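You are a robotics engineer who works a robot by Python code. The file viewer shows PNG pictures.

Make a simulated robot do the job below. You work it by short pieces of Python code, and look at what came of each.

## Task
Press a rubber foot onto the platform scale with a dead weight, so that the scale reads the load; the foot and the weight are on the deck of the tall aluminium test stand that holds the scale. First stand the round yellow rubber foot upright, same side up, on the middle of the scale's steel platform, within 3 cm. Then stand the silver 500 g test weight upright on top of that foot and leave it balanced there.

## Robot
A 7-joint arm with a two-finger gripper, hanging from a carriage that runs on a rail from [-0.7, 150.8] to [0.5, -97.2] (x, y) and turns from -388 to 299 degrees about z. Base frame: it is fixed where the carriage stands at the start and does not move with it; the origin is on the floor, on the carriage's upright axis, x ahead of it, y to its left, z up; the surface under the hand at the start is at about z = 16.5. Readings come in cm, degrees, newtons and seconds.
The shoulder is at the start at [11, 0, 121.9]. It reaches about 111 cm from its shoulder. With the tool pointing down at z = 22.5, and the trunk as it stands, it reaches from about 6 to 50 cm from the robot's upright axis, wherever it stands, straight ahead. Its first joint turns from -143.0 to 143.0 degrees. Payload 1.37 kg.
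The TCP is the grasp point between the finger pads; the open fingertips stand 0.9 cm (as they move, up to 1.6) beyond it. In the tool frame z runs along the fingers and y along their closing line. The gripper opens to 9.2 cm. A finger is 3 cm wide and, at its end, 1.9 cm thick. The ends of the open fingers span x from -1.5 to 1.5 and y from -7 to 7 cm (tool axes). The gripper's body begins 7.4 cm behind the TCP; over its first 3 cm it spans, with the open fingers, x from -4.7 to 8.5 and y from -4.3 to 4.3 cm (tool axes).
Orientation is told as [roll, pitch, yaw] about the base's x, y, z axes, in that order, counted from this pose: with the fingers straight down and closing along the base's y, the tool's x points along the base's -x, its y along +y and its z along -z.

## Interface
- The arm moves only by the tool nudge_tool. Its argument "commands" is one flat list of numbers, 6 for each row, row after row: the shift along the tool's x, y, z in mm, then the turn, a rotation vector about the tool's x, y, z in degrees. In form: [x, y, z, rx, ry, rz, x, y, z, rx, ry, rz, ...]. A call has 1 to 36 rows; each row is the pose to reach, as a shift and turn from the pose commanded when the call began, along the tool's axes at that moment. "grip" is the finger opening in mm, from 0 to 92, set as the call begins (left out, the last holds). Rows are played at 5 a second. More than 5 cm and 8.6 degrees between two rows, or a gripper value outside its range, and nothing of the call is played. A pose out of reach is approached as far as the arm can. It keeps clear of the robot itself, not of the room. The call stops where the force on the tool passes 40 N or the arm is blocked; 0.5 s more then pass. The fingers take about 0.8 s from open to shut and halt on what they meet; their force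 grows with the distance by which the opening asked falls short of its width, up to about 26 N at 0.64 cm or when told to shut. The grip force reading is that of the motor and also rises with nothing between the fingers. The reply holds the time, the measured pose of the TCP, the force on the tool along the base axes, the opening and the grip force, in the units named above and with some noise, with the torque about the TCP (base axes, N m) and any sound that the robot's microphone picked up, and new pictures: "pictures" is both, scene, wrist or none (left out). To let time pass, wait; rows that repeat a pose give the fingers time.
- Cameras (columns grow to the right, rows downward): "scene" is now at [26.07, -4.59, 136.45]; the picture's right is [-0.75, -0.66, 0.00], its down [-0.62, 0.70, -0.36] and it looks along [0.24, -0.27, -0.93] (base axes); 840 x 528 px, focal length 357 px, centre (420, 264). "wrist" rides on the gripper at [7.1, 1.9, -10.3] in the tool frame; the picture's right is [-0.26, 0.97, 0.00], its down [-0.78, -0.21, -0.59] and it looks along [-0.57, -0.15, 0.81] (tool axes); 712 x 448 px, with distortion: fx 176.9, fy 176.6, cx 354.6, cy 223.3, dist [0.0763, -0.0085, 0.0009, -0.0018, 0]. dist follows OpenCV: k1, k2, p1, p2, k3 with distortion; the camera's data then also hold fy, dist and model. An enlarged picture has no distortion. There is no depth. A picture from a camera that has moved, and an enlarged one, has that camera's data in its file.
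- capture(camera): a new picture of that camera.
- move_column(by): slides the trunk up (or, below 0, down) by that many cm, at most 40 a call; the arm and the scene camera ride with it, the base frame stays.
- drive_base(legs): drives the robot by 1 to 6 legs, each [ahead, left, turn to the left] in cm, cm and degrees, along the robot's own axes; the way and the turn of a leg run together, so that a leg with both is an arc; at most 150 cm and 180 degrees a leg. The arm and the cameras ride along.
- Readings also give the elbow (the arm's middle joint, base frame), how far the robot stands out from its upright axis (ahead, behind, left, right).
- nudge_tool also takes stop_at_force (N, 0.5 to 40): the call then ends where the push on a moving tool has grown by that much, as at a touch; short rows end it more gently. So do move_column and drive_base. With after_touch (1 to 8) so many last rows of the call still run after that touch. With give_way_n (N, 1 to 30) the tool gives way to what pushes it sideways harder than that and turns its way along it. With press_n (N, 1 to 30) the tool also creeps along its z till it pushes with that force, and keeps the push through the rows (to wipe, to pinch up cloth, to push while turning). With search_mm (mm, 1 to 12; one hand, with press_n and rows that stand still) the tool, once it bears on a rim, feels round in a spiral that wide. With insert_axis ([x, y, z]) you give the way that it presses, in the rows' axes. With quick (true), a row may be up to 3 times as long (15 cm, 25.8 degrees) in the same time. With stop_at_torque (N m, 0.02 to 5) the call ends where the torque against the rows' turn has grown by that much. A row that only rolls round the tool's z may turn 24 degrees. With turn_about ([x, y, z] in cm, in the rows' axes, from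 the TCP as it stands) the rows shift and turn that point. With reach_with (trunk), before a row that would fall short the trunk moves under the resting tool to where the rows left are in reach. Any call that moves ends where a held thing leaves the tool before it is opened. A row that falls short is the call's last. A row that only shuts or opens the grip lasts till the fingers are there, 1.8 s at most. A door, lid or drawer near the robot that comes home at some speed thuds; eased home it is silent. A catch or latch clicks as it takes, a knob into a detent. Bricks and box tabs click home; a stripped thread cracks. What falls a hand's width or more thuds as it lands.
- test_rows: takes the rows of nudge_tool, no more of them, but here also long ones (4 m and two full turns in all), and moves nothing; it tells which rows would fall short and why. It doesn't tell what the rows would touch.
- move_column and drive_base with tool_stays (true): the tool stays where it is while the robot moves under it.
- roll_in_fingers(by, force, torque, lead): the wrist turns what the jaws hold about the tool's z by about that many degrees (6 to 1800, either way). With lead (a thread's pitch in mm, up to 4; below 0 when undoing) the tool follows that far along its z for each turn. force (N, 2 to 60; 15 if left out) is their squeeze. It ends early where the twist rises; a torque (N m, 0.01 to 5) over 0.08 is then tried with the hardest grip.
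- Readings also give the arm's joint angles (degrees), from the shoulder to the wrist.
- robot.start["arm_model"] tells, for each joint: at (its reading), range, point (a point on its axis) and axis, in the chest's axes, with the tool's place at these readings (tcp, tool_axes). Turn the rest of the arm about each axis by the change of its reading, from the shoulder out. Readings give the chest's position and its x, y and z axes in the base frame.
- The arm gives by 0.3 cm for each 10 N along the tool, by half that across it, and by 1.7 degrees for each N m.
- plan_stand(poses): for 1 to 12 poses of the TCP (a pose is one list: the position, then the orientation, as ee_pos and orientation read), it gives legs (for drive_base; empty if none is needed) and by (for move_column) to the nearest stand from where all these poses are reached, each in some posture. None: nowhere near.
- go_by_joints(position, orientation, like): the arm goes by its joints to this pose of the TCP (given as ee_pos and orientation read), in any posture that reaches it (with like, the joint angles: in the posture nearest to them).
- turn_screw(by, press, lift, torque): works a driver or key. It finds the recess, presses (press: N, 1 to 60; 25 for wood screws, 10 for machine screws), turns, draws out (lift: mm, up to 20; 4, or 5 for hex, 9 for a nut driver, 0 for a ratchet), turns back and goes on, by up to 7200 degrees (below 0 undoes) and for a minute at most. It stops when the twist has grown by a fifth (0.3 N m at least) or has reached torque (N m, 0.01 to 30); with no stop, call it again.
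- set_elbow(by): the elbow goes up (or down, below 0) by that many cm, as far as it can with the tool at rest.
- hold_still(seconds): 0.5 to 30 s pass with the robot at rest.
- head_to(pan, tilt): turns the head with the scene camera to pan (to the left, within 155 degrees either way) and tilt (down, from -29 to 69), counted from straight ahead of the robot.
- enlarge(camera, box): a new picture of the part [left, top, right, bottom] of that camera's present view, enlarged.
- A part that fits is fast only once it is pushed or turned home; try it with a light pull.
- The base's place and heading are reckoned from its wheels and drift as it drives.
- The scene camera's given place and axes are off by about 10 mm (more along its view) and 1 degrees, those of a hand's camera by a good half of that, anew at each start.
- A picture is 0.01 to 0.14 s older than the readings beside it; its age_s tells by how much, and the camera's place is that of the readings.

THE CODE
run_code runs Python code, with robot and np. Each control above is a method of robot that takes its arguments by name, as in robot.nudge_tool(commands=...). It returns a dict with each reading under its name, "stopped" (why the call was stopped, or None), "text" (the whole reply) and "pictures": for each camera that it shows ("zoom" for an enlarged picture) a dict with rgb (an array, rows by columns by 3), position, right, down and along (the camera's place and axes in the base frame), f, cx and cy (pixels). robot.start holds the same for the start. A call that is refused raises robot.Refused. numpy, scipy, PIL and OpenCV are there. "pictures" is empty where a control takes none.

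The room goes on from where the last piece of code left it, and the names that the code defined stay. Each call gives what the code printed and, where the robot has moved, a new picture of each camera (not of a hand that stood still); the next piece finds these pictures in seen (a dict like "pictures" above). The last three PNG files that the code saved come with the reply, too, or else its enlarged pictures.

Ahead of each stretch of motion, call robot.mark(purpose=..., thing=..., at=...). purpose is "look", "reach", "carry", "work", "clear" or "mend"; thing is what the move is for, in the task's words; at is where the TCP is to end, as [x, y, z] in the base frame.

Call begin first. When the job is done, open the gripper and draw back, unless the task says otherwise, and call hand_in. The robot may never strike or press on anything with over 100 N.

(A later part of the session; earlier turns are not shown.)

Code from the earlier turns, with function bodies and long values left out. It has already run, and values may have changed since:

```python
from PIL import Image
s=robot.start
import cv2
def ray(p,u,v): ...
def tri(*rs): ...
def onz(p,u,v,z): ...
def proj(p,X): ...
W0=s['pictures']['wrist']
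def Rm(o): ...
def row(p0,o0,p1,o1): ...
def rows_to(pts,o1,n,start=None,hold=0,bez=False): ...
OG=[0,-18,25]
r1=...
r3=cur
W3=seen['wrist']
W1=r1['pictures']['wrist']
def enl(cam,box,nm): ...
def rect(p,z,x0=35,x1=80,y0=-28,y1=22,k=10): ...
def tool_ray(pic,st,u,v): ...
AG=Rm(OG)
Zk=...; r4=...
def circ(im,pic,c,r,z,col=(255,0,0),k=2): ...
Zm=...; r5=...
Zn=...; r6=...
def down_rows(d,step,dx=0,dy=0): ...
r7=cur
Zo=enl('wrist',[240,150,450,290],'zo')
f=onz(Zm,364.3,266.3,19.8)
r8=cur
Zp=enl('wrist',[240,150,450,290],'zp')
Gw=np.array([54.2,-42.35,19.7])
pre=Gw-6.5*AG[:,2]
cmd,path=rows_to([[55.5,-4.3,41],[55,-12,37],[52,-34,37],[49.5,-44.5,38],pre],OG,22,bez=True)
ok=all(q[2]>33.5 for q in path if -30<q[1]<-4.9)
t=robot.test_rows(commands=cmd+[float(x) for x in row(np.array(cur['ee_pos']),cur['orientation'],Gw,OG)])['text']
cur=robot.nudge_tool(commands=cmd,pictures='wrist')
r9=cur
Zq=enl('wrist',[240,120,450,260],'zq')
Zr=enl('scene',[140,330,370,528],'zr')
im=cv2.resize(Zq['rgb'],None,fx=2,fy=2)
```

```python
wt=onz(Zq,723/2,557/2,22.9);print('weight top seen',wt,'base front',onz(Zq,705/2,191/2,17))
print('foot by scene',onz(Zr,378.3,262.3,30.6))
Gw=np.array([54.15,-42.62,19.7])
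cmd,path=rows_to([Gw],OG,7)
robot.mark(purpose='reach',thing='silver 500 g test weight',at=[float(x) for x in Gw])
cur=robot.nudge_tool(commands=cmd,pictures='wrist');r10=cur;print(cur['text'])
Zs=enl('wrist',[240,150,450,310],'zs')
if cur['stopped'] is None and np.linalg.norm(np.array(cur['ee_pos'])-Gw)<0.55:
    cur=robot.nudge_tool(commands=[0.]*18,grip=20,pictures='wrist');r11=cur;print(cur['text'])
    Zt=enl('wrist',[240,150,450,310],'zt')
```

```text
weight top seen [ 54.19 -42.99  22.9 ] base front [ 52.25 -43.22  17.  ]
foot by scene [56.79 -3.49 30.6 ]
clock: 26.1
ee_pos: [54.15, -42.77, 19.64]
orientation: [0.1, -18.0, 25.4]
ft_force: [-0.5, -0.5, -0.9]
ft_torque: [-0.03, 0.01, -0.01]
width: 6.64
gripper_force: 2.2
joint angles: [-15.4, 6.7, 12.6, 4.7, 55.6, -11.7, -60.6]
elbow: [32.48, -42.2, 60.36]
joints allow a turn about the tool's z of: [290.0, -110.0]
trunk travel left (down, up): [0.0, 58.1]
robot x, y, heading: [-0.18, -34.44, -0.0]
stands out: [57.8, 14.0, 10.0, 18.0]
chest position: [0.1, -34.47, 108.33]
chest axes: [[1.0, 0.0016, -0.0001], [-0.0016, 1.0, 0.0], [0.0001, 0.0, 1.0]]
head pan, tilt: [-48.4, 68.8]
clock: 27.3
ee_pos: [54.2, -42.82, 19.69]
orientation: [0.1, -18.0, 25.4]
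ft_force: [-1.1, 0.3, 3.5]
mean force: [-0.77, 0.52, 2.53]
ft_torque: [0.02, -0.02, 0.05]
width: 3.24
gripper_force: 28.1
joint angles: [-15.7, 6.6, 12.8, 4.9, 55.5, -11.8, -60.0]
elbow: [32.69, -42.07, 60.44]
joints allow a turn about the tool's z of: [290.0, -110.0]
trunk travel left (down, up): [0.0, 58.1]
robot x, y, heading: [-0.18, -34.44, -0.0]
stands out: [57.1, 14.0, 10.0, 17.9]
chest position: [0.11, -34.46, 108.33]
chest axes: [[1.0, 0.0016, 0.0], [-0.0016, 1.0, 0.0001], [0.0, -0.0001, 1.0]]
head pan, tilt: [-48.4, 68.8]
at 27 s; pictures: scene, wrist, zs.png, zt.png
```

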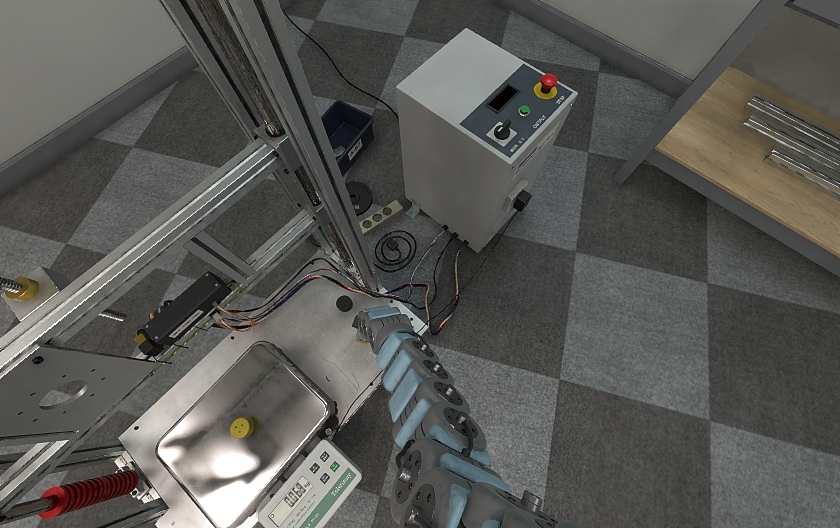

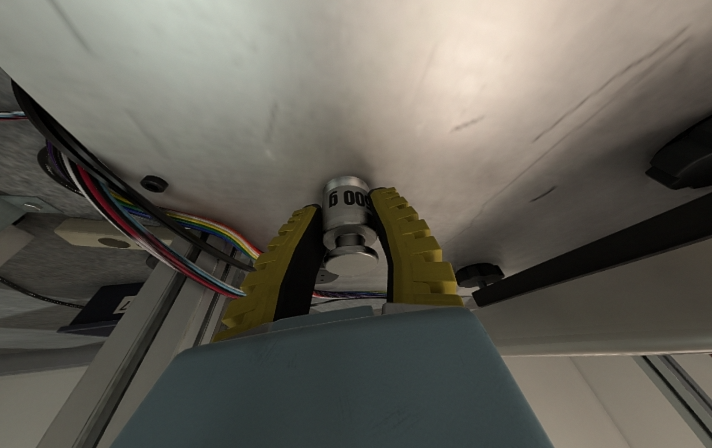

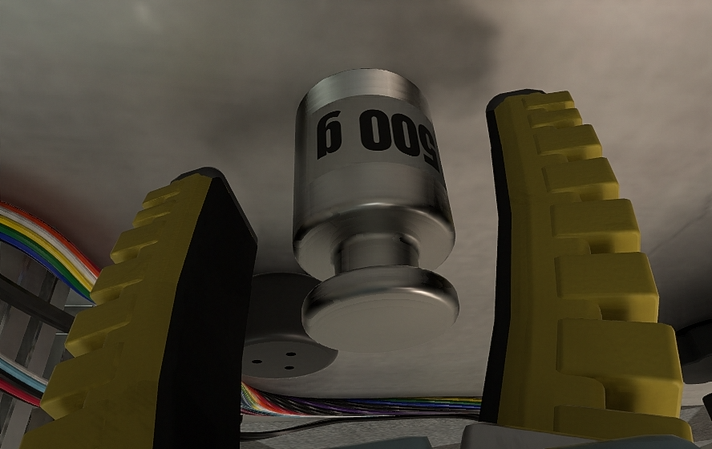

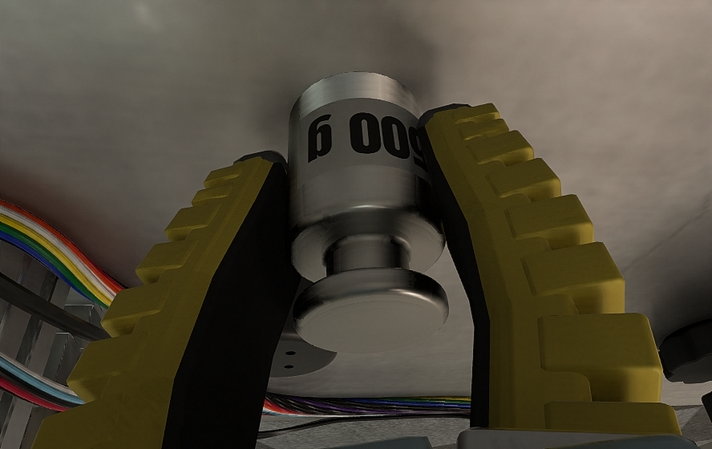

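```python
pz=np.array(r11['ee_pos'])
print('base front seen',onz(Zt,356,71,17)-pz,'top',onz(Zt,371,321,22.9)-pz)
print('foot base front seen',onz(Zm,360,92,17)-np.array(r5['ee_pos']))
T=np.array([57.1,-3.85,36.6])
cmd,path=rows_to([[53.5,-43,40],[54.5,-33,41],[57,-5,44],T],OG,26,bez=True)
print(path)
ok=all(q[2]>35 for q in path if q[1]>-31)
t=robot.test_rows(commands=cmd)['text'];print(t,ok)
if 'every row' in t and ok:
    robot.mark(purpose='carry',thing='silver 500 g test weight',at=[57.1,-3.85,34.0])
    cur=robot.nudge_tool(commands=cmd,pictures='wrist');r12=cur;print(cur['text'])
    Zu=enl('wrist',[240,150,450,310],'zu')
    Zv=enl('wrist',[280,120,420,230],'zv')
    Zw=enl('scene',[200,390,300,460],'zw')
```

```text
base front seen [-1.89 -0.61 -2.69] top [ 0.02 -0.3   3.21]
foot base front seen [-2.41 -0.79 -1.7 ]
[[ 54.19 -42.82  19.92]
 [ 54.17 -42.82  20.59]
 [ 54.14 -42.8   21.66]
 [ 54.1  -42.73  23.1 ]
 [ 54.05 -42.56  24.86]
 [ 54.02 -42.22  26.89]
 [ 54.   -41.62  29.13]
 [ 54.03 -40.62  31.45]
 [ 54.1  -39.11  33.71]
 [ 54.23 -37.07  35.71]
 [ 54.41 -34.59  37.33]
 [ 54.64 -31.82  38.58]
 [ 54.88 -28.89  39.51]
 [ 55.14 -25.89  40.17]
 [ 55.4  -22.88  40.61]
 [ 55.66 -19.93  40.87]
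 [ 55.92 -17.08  40.96]
 [ 56.16 -14.37  40.89]
 [ 56.38 -11.86  40.67]
 [ 56.59  -9.58  40.31]
 [ 56.77  -7.59  39.79]
 [ 56.91  -5.97  39.11]
 [ 57.02  -4.8   38.29]
 [ 57.07  -4.14  37.45]
 [ 57.1   -3.9   36.83]
 [ 57.1   -3.85  36.6 ]]
every row is in reach True
clock: 29.4
ee_pos: [54.1, -39.22, 32.88]
orientation: [-0.4, -17.8, 25.4]
ft_force: [-0.1, -0.7, -0.5]
ft_torque: [-0.02, 0.05, -0.02]
width: 2.09
gripper_force: 2.6
joint angles: [-21.0, -1.7, 22.3, 19.9, 49.6, -20.0, -13.2]
elbow: [26.24, -47.59, 64.98]
joints allow a turn about the tool's z of: [310.0, -290.0]
trunk travel left (down, up): [0.0, 58.1]
robot x, y, heading: [-0.18, -34.43, -0.0]
stands out: [56.7, 14.0, 10.0, 21.1]
chest position: [0.13, -34.36, 108.38]
chest axes: [[1.0, 0.0017, 0.0001], [-0.0017, 1.0, 0.0003], [-0.0001, -0.0003, 1.0]]
head pan, tilt: [-48.4, 68.8]
stopped in row 9: the held thing left the tool; the commanded pose is now the measured one
at 29 s; pictures: scene, wrist, zu.png, zv.png, zw.png
```

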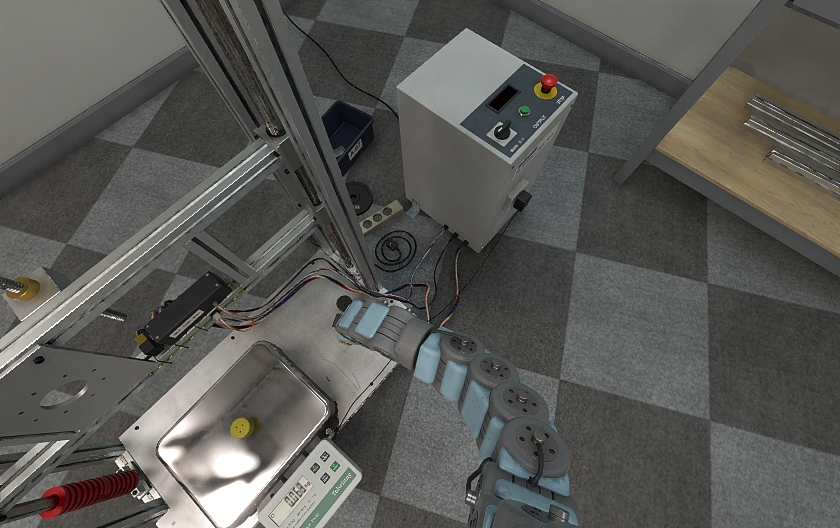

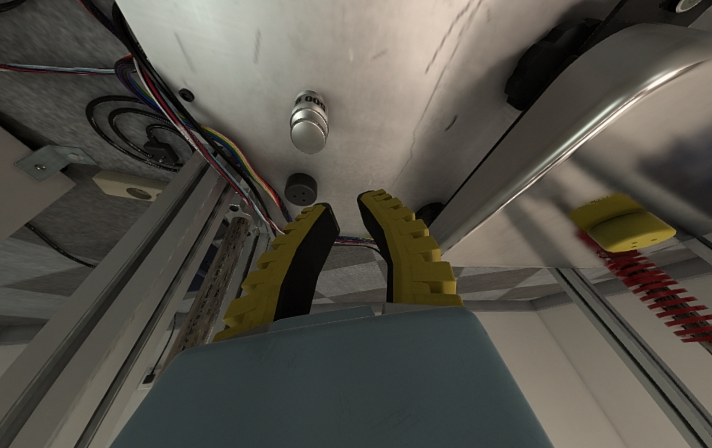

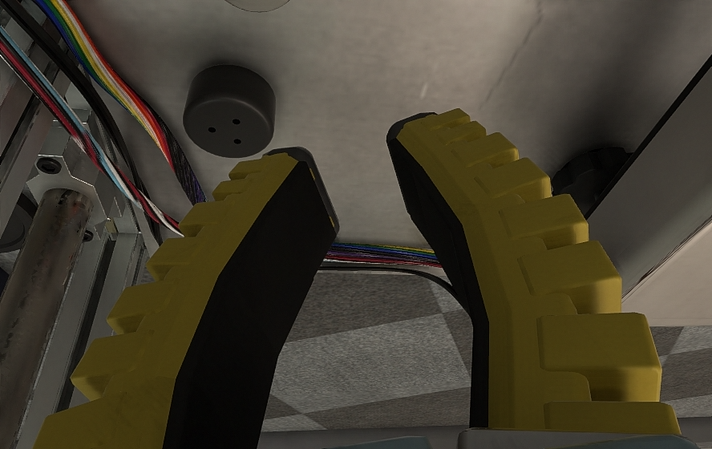

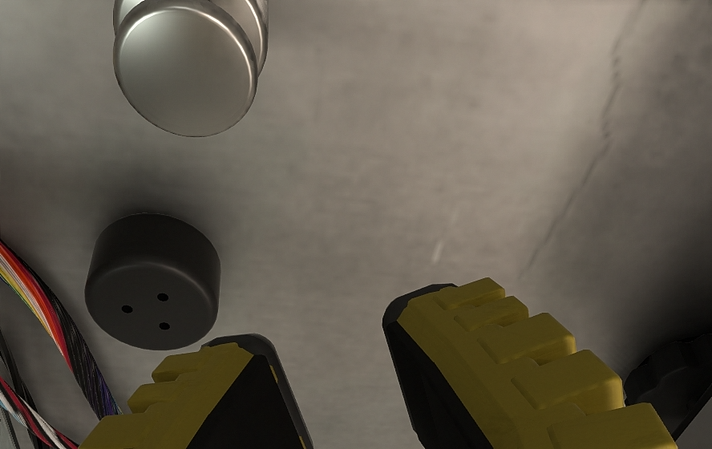

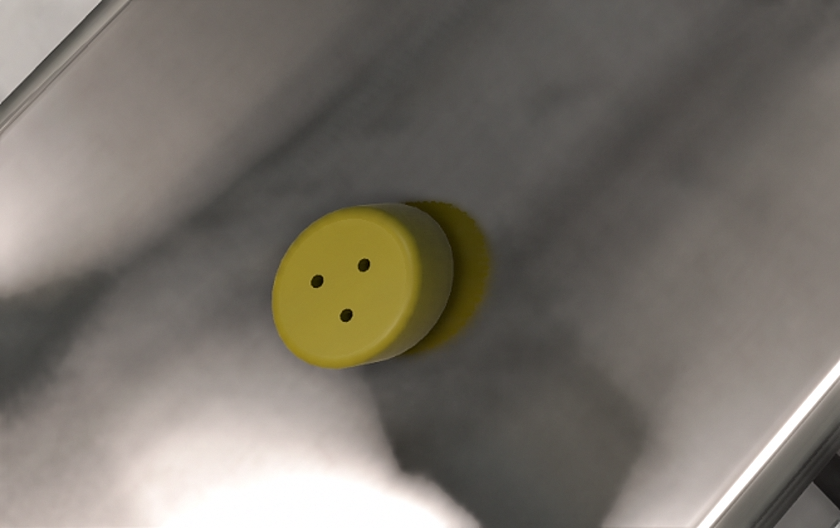

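```python
Zx=enl('wrist',[260,80,370,170],'zx')
im=cv2.resize(Zx['rgb'],None,fx=2,fy=2)
for r_,z in [(1.9,17.0),(1.9,21.0),(1.7,22.9)]: circ(im,Zx,(54.22,-43.12),r_,z)
Image.fromarray(im).save('zx.png')
im=cv2.resize(Zs['rgb'],None,fx=2,fy=2);im=np.uint8(255*(im/255.)**0.6)
c0=onz(Zs,381,319,22.9);print(c0)
for r_,z in [(1.9,17.0),(1.9,21.0),(1.0,21.4),(1.7,22.4),(1.7,22.9)]: circ(im,Zs,c0,r_,z)
Image.fromarray(im).save('zs.png')
im=cv2.resize(Zt['rgb'],None,fx=2,fy=2);im=np.uint8(255*(im/255.)**0.5)
Image.fromarray(im).save('zt.png')
```

```text
[ 53.76 -43.01  22.9 ]
at 29 s; pictures: zx.png, zs.png, zt.png
```

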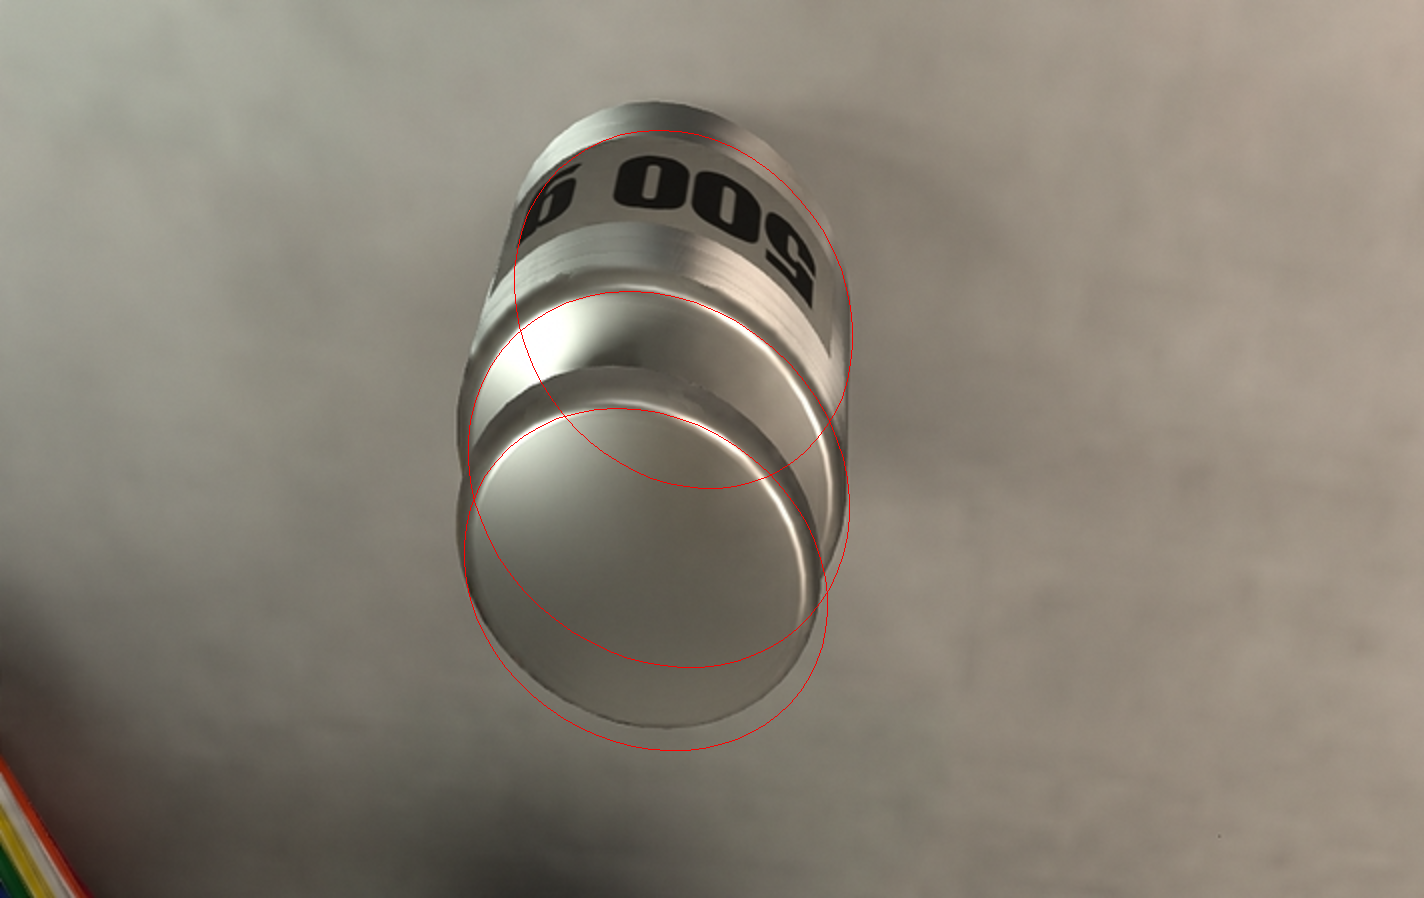

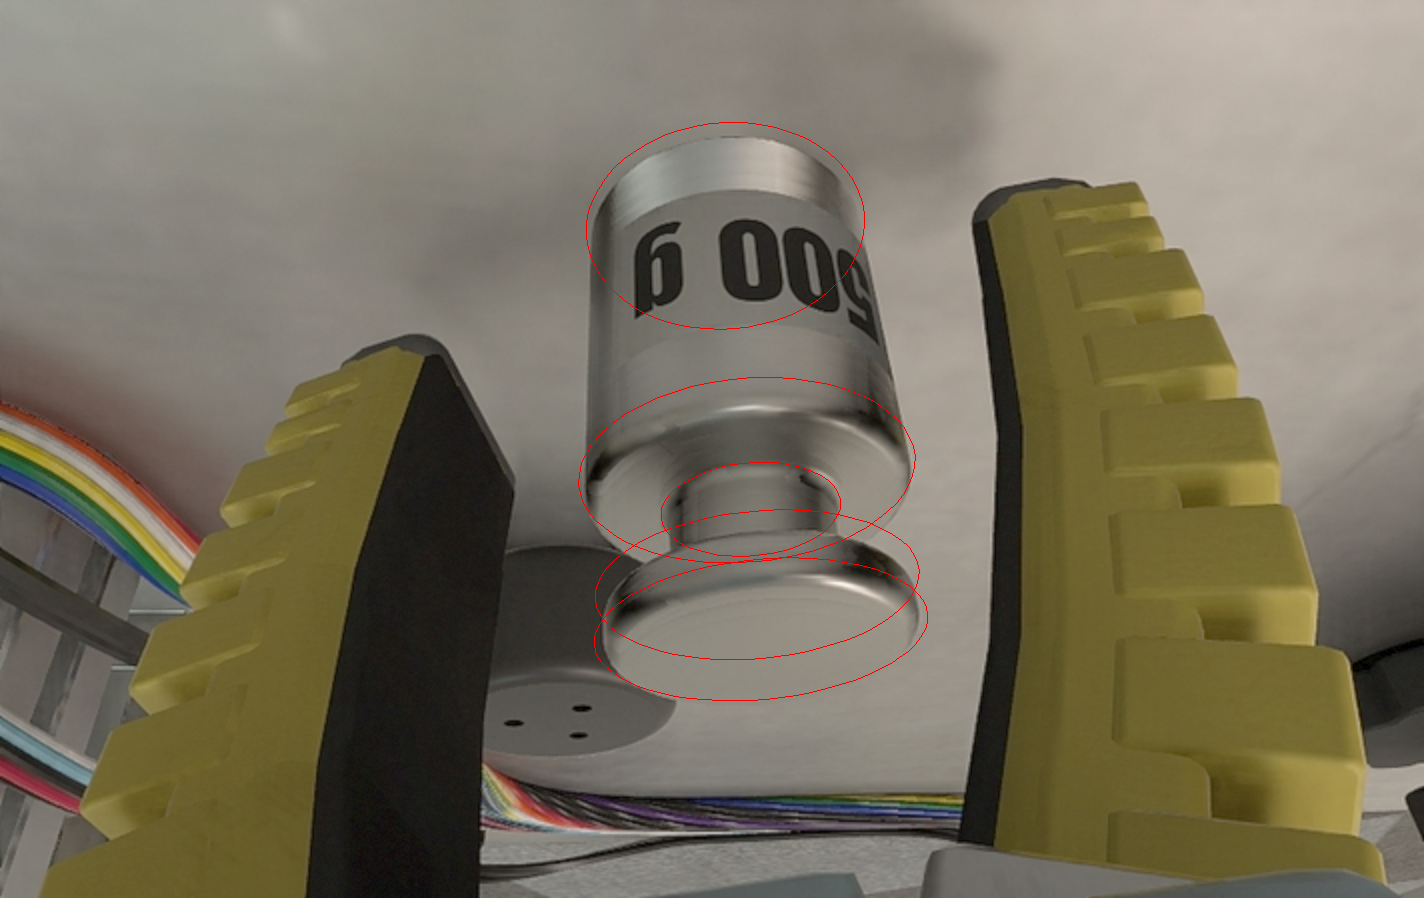

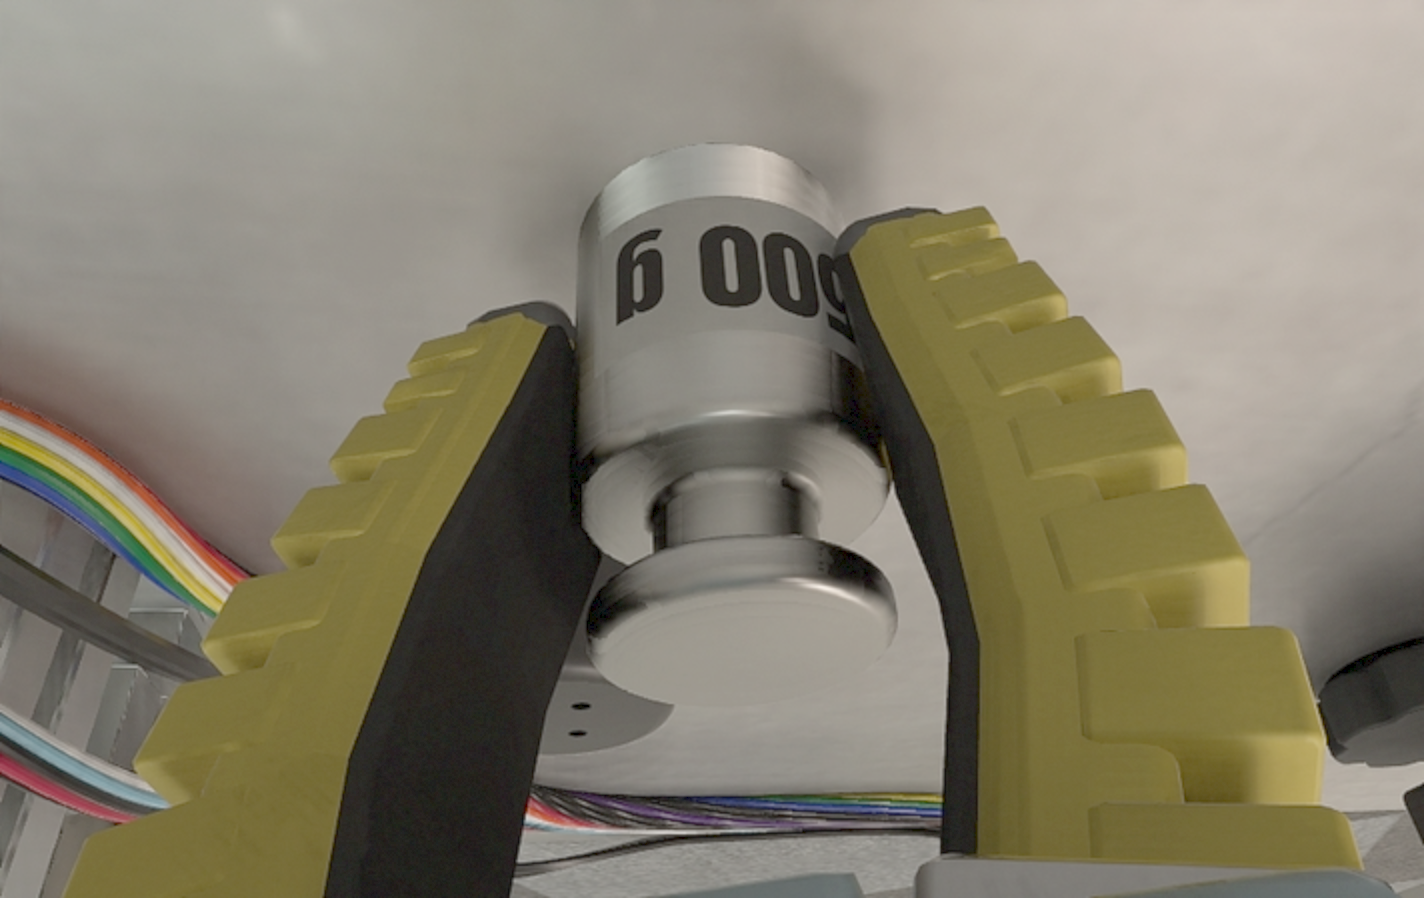

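```python
W5=r5['pictures']['wrist']
def virt(p,target,f=1500,w=700,h=900):
    al=np.array(target)-p['position'];al/=np.linalg.norm(al)
    ri=np.cross(al,[0,0,1.]);ri/=np.linalg.norm(ri);dn=np.cross(al,ri)
    U,V=np.meshgrid(np.arange(w),np.arange(h))
    D=((U-w/2)/f)[...,None]*ri+((V-h/2)/f)[...,None]*dn+al
    D=D.reshape(-1,3);c=np.stack([D@p['right'],D@p['down'],D@p['along']],-1)
    K=np.array([[p['f'],0,p['cx']],[0,p.get('fy',p['f']),p['cy']],[0,0,1]])
    uv=cv2.projectPoints(c,np.zeros(3),np.zeros(3),K,np.array(p.get('dist',np.zeros(5))))[0].reshape(h,w,2).astype(np.float32)
    return dict(rgb=cv2.remap(np.ascontiguousarray(p['rgb']),uv[...,0],uv[...,1],cv2.INTER_CUBIC),position=p['position'],right=ri,down=dn,along=al,f=f,cx=w/2,cy=h/2)
V1=virt(W5,[54.2,-42.75,20.2],1200);V2=virt(Zs,[53.85,-43.0,20.2],1200)
ims=[]
for V,c_ in [(V1,(54.2,-42.75)),(V2,(53.87,-43.0))]:
    im=np.uint8(255*(V['rgb']/255.)**0.6)
    for z in np.arange(17,23.6,0.5):
        for sg in [-1,1]:
            for rr in [1.0,1.9]:
                q=proj(V,np.array([c_[0],c_[1],z])+sg*rr*V['right']);cv2.circle(im,tuple(int(round(x)) for x in q),2,(255,0,0),-1)
        cv2.putText(im,str(z),(int(q[0])+15,int(q[1])+4),0,0.45,(0,0,255),1)
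    ims.append(im);print(V['position'])
Image.fromarray(np.hstack(ims)).save('v.png')
# finger profile
for nm,pic,st,prs in [('3.24',Zt,r11,[((565,335),(838,262)),((428,552),(935,445)),((350,765),(977,650))]),('2.09',Zu,r12,[((610,315),(782,275)),((432,555),(930,450)),((352,765),(975,650))])]:
    for L_,R_ in prs:
        q=[]
        for u,v in (L_,R_):
            o,d=tool_ray(pic,st,u/2,v/2);q.append(o+d*(1.1-o[0])/d[0])
        print(nm,q)
```

```text
[ 46.27 -35.99  26.27]
[ 44.34 -45.18  27.17]
3.24 [array([ 1.1 , -2.18,  0.85]), array([1.1 , 1.48, 1.06])]
3.24 [array([ 1.1 , -3.02, -2.96]), array([ 1.1 ,  2.16, -2.92])]
3.24 [array([ 1.1 , -2.99, -5.44]), array([ 1.1 ,  2.13, -5.37])]
2.09 [array([ 1.1 , -1.9 ,  1.31]), array([1.1 , 0.45, 1.27])]
2.09 [array([ 1.1 , -3.3 , -2.82]), array([ 1.1 ,  1.8 , -2.81])]
2.09 [array([ 1.1 , -3.32, -5.26]), array([ 1.1 ,  1.8 , -5.21])]
at 29 s; pictures: v.png
```

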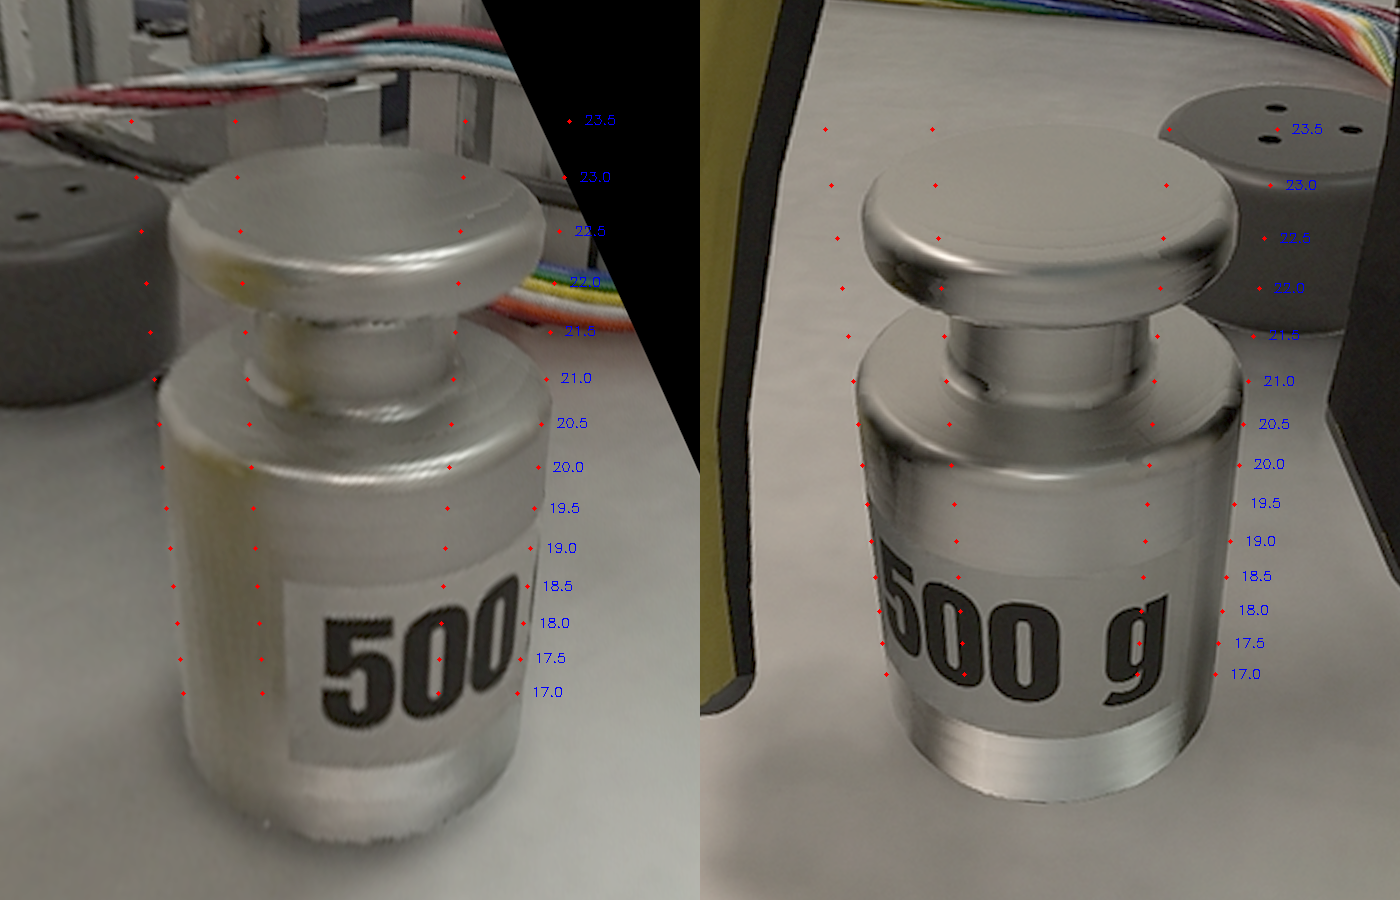

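```python
cap=robot.capture(camera='wrist');print(cap['text'])
for nm,st,pic in [('s',s,W0),('r1',r1,W1),('r3',r3,W3),('r4',r4,Zk),('r5',r5,Zm),('r6',r6,Zn),('r7',r7,Zo),('r8',r8,Zp),('r9',r9,Zq),('r10',r10,Zs),('r11',r11,Zt),('r12',r12,Zu),('r12x',r12,Zx)]:
    A=Rm(st['orientation']);p=np.array(st['ee_pos'])
    own=st['pictures'].get('wrist')
    print(nm,A.T@(pic['position']-p),A.T@pic['along'],None if own is None else A.T@(own['position']-p))
print('top',onz(Zx,641/2,562/2,22.9),'base front',onz(Zx,657/2,101/2,17),'black',onz(Zv,151.3,311,19.8),onz(Zq,560/2,770.7/2,19.8),onz(Zs,558/2,722/2,19.8))
```

```text
taken
s [  7.25   1.98 -10.19] [-0.57 -0.16  0.81] [  7.25   1.98 -10.19]
r1 [  7.28   1.79 -10.25] [-0.57 -0.15  0.81] [  7.28   1.79 -10.25]
r3 [  6.94   1.85 -10.35] [-0.57 -0.15  0.81] None
r4 [  7.08   1.89 -10.25] [-0.57 -0.16  0.81] [  7.08   1.89 -10.25]
r5 [  7.14   1.93 -10.26] [-0.57 -0.15  0.81] [  7.14   1.93 -10.26]
r6 [  7.05   2.09 -10.33] [-0.57 -0.15  0.81] [  7.05   2.09 -10.33]
r7 [  7.06   2.1  -10.34] [-0.57 -0.15  0.81] [  7.06   2.1  -10.34]
r8 [  7.06   2.1  -10.34] [-0.57 -0.15  0.81] [  7.06   2.1  -10.34]
r9 [  7.15   1.92 -10.27] [-0.57 -0.15  0.81] [  7.15   1.92 -10.27]
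r10 [  7.08   2.05 -10.22] [-0.57 -0.16  0.81] [  7.08   2.05 -10.22]
r11 [  7.12   2.12 -10.34] [-0.57 -0.16  0.81] [  7.12   2.12 -10.34]
r12 [  7.16   1.78 -10.21] [-0.57 -0.15  0.81] [  7.16   1.78 -10.21]
r12x [  7.16   1.78 -10.21] [-0.57 -0.15  0.81] [  7.16   1.78 -10.21]
top [ 53.93 -43.19  22.9 ] base front [ 52.08 -43.44  17.  ] black [ 65.27 -44.83  19.8 ] [ 65.13 -44.94  19.8 ] [ 64.62 -44.86  19.8 ]
at 29 s; pictures: none, as the robot has not moved
```

```python
Gk=np.array([53.6,-42.95,22.6])
cmd,path=rows_to([[52.5,-43.3,30.5],[52.8,-43.3,26],Gk],OG,10,bez=True)
print(path)
t=robot.test_rows(commands=cmd)['text'];print(t)
if 'every row' in t:
    robot.mark(purpose='mend',thing='silver 500 g test weight',at=[float(x) for x in Gk])
    cur=robot.nudge_tool(commands=cmd,grip=56,pictures='wrist');r13=cur;print(cur['text'])
    Zy=enl('wrist',[240,130,450,290],'zy')
    def big(pic,nm,g=0.6):
        im=cv2.resize(pic['rgb'],None,fx=2,fy=2);im=np.uint8(255*(im/255.)**g);Image.fromarray(im).save(nm+'.png');return im
    big(Zy,'zy')
```

```text
[[ 54.   -39.49  32.72]
 [ 53.73 -40.19  32.22]
 [ 53.39 -41.11  31.33]
 [ 53.1  -42.01  30.04]
 [ 52.96 -42.67  28.42]
 [ 52.99 -43.    26.71]
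 [ 53.14 -43.09  25.11]
 [ 53.35 -43.05  23.8 ]
 [ 53.53 -42.98  22.92]
 [ 53.6  -42.95  22.6 ]]
every row is in reach
clock: 31.8
ee_pos: [53.68, -43.26, 22.51]
orientation: [0.1, -18.0, 24.9]
ft_force: [0.5, 0.3, -0.8]
ft_torque: [0.02, -0.02, -0.02]
width: 5.67
gripper_force: 1.8
joint angles: [-22.6, 2.8, 16.7, 9.5, 56.0, -13.9, -43.6]
elbow: [29.15, -44.32, 61.07]
joints allow a turn about the tool's z of: [210.0, -120.0]
trunk travel left (down, up): [0.0, 58.1]
robot x, y, heading: [-0.18, -34.44, -0.0]
stands out: [57.0, 14.0, 10.1, 18.0]
chest position: [0.12, -34.4, 108.38]
chest axes: [[1.0, 0.0016, 0.0001], [-0.0016, 1.0, 0.0], [-0.0001, 0.0, 1.0]]
head pan, tilt: [-48.4, 68.8]
at 32 s; pictures: scene, wrist, zy.png
```

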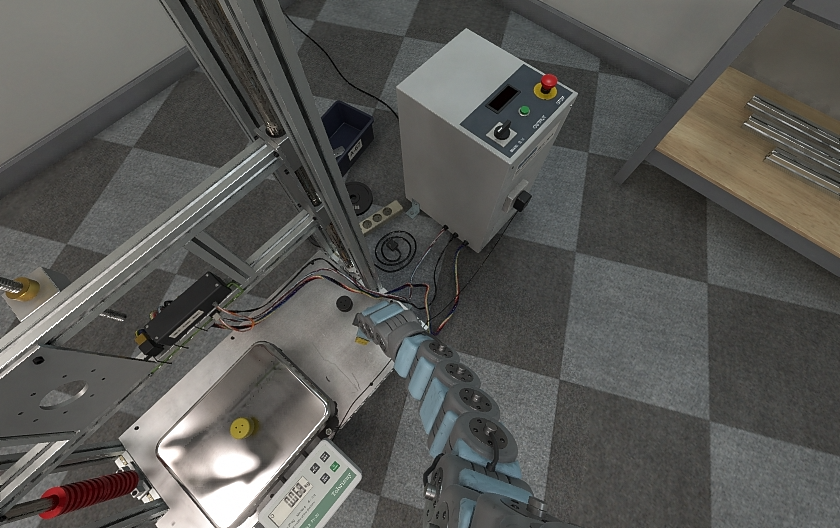

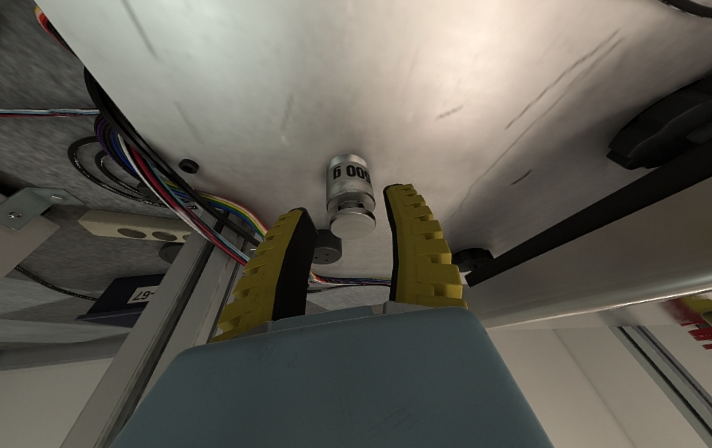

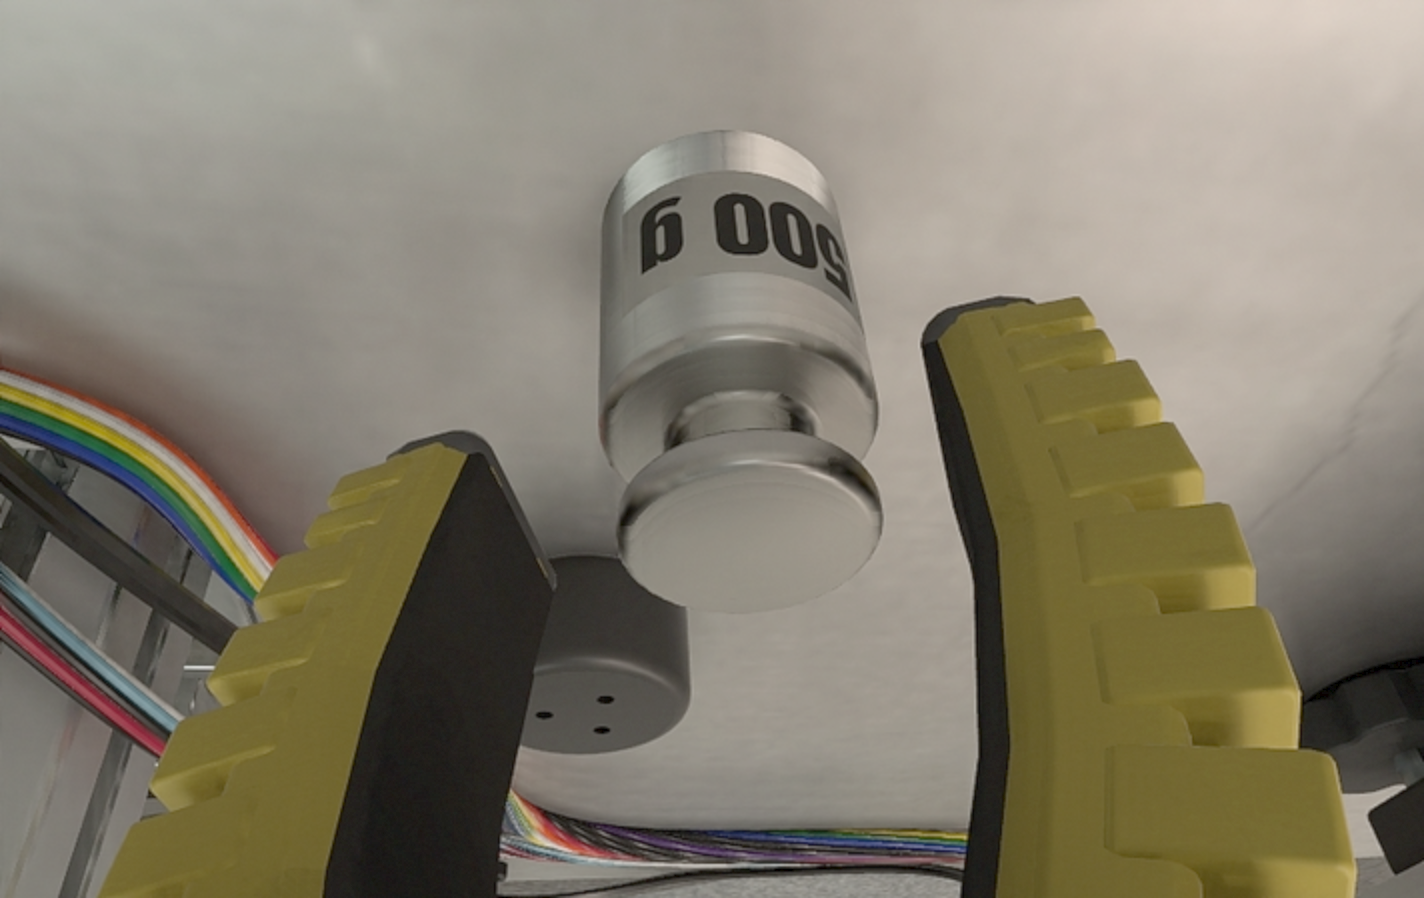

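```python
A=Rm(cur['orientation']);p=np.array(cur['ee_pos'])
print('top seen, tool frame',A.T@(onz(Zy,751/2,538/2,22.9)-p))
cur=robot.nudge_tool(commands=[0,2.,0,0,0,0]+[0,2.5,0,0,0,0]*4,grip=0,pictures='wrist');r14=cur;print(cur['text'])
Zz=enl('wrist',[240,130,450,290],'zz');_=big(Zz,'zz')
```

```text
top seen, tool frame [-0.16 -0.05 -0.36]
clock: 32.8
ee_pos: [53.49, -42.88, 22.56]
orientation: [0.1, -18.2, 24.8]
ft_force: [0.3, 0.0, 0.7]
mean force: [0.08, 0.09, 0.16]
ft_torque: [-0.04, -0.04, 0.02]
width: 2.9
gripper_force: 26.1
joint angles: [-23.0, 2.7, 16.6, 9.7, 55.6, -13.9, -42.6]
elbow: [28.78, -44.46, 61.23]
joints allow a turn about the tool's z of: [210.0, -130.0]
trunk travel left (down, up): [0.0, 58.1]
robot x, y, heading: [-0.18, -34.44, -0.0]
stands out: [56.3, 14.0, 10.2, 17.7]
chest position: [0.11, -34.39, 108.38]
chest axes: [[1.0, 0.0016, 0.0], [-0.0016, 1.0, 0.0001], [0.0, -0.0001, 1.0]]
head pan, tilt: [-48.4, 68.8]
at 33 s; pictures: scene, wrist, zz.png
```

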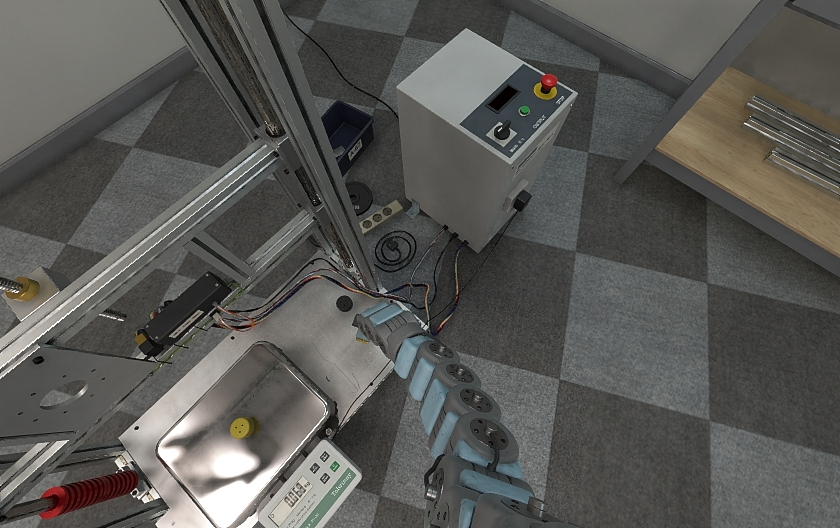

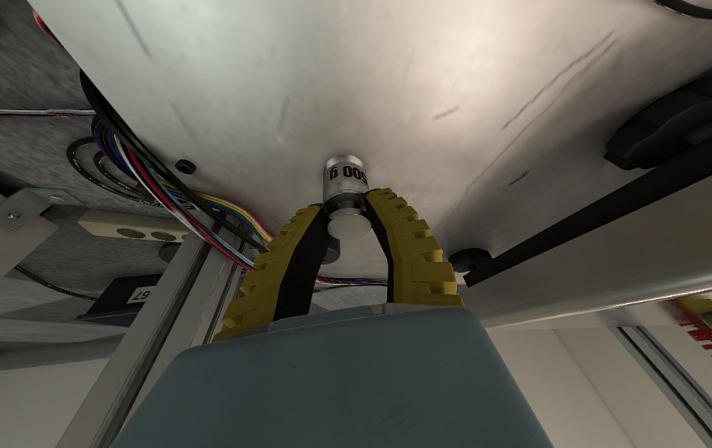

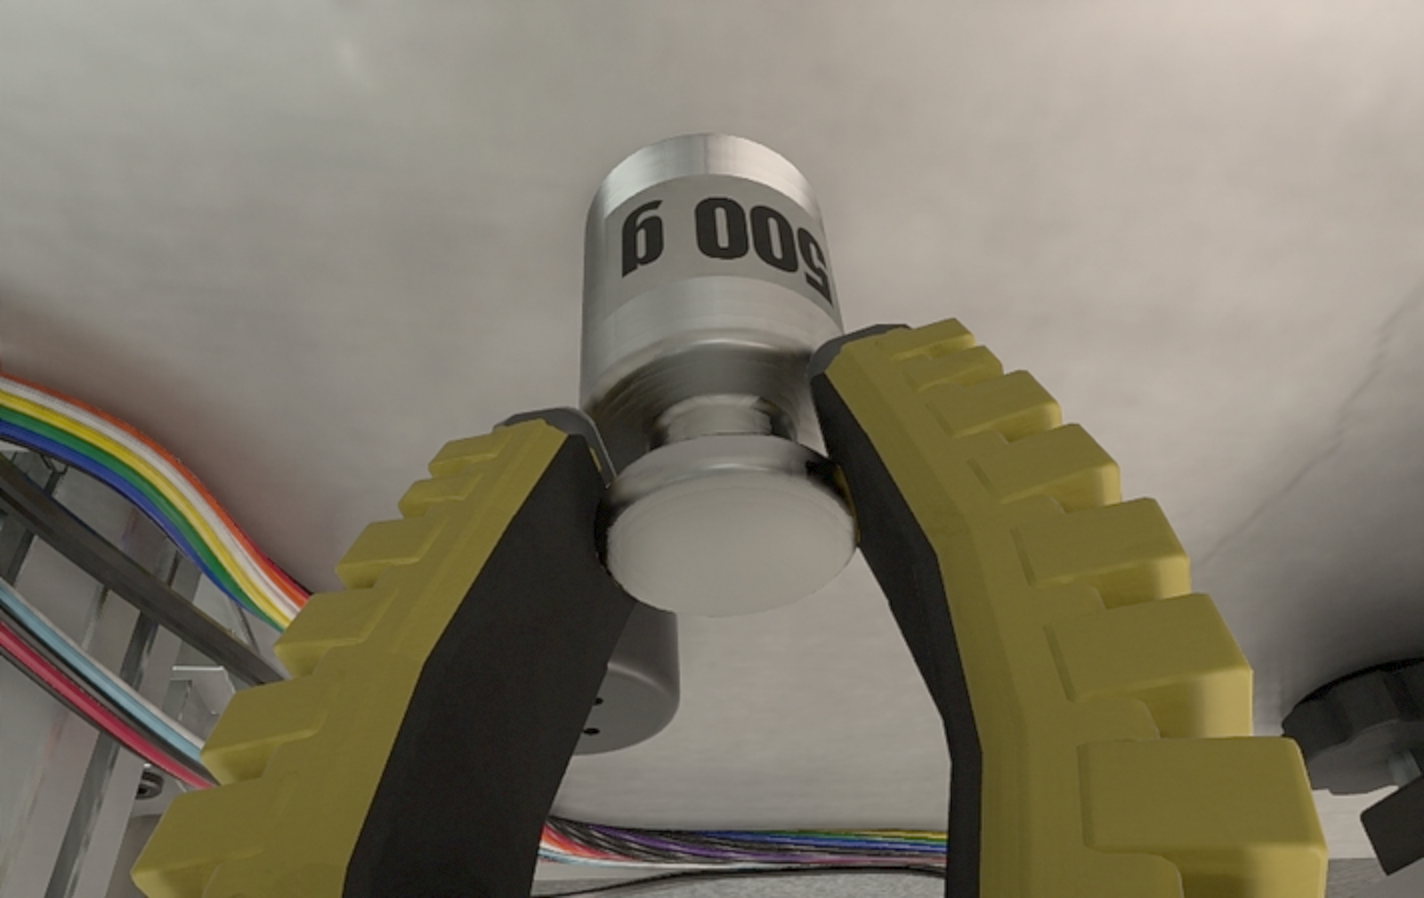

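```python
robot.mark(purpose='carry',thing='silver 500 g test weight',at=[56.8,-4.0,36.9])
cmd,path=rows_to([np.array(cur['ee_pos'])+[0,0,1.2]],cur['orientation'],5,hold=4)
cur=robot.nudge_tool(commands=cmd,pictures='wrist');r15=cur;print(cur['text'])
Za1=enl('wrist',[240,130,450,290],'za1');_=big(Za1,'za1')
```

```text
clock: 34.7
ee_pos: [53.38, -42.9, 23.85]
orientation: [0.1, -18.0, 24.9]
ft_force: [0.3, 0.6, -4.9]
mean force: [0.31, 0.07, -5.07]
ft_torque: [0.01, 0.06, -0.03]
width: 2.88
gripper_force: 27.1
joint angles: [-23.2, 1.7, 17.5, 11.3, 54.6, -14.7, -37.7]
elbow: [28.18, -45.02, 61.1]
joints allow a turn about the tool's z of: [240.0, -130.0]
trunk travel left (down, up): [0.0, 58.1]
robot x, y, heading: [-0.18, -34.44, -0.0]
stands out: [56.1, 14.0, 10.2, 18.3]
chest position: [0.08, -34.4, 108.38]
chest axes: [[1.0, 0.0016, -0.0003], [-0.0016, 1.0, 0.0], [0.0003, 0.0, 1.0]]
head pan, tilt: [-48.4, 68.8]
at 35 s; pictures: scene, wrist, za1.png
```

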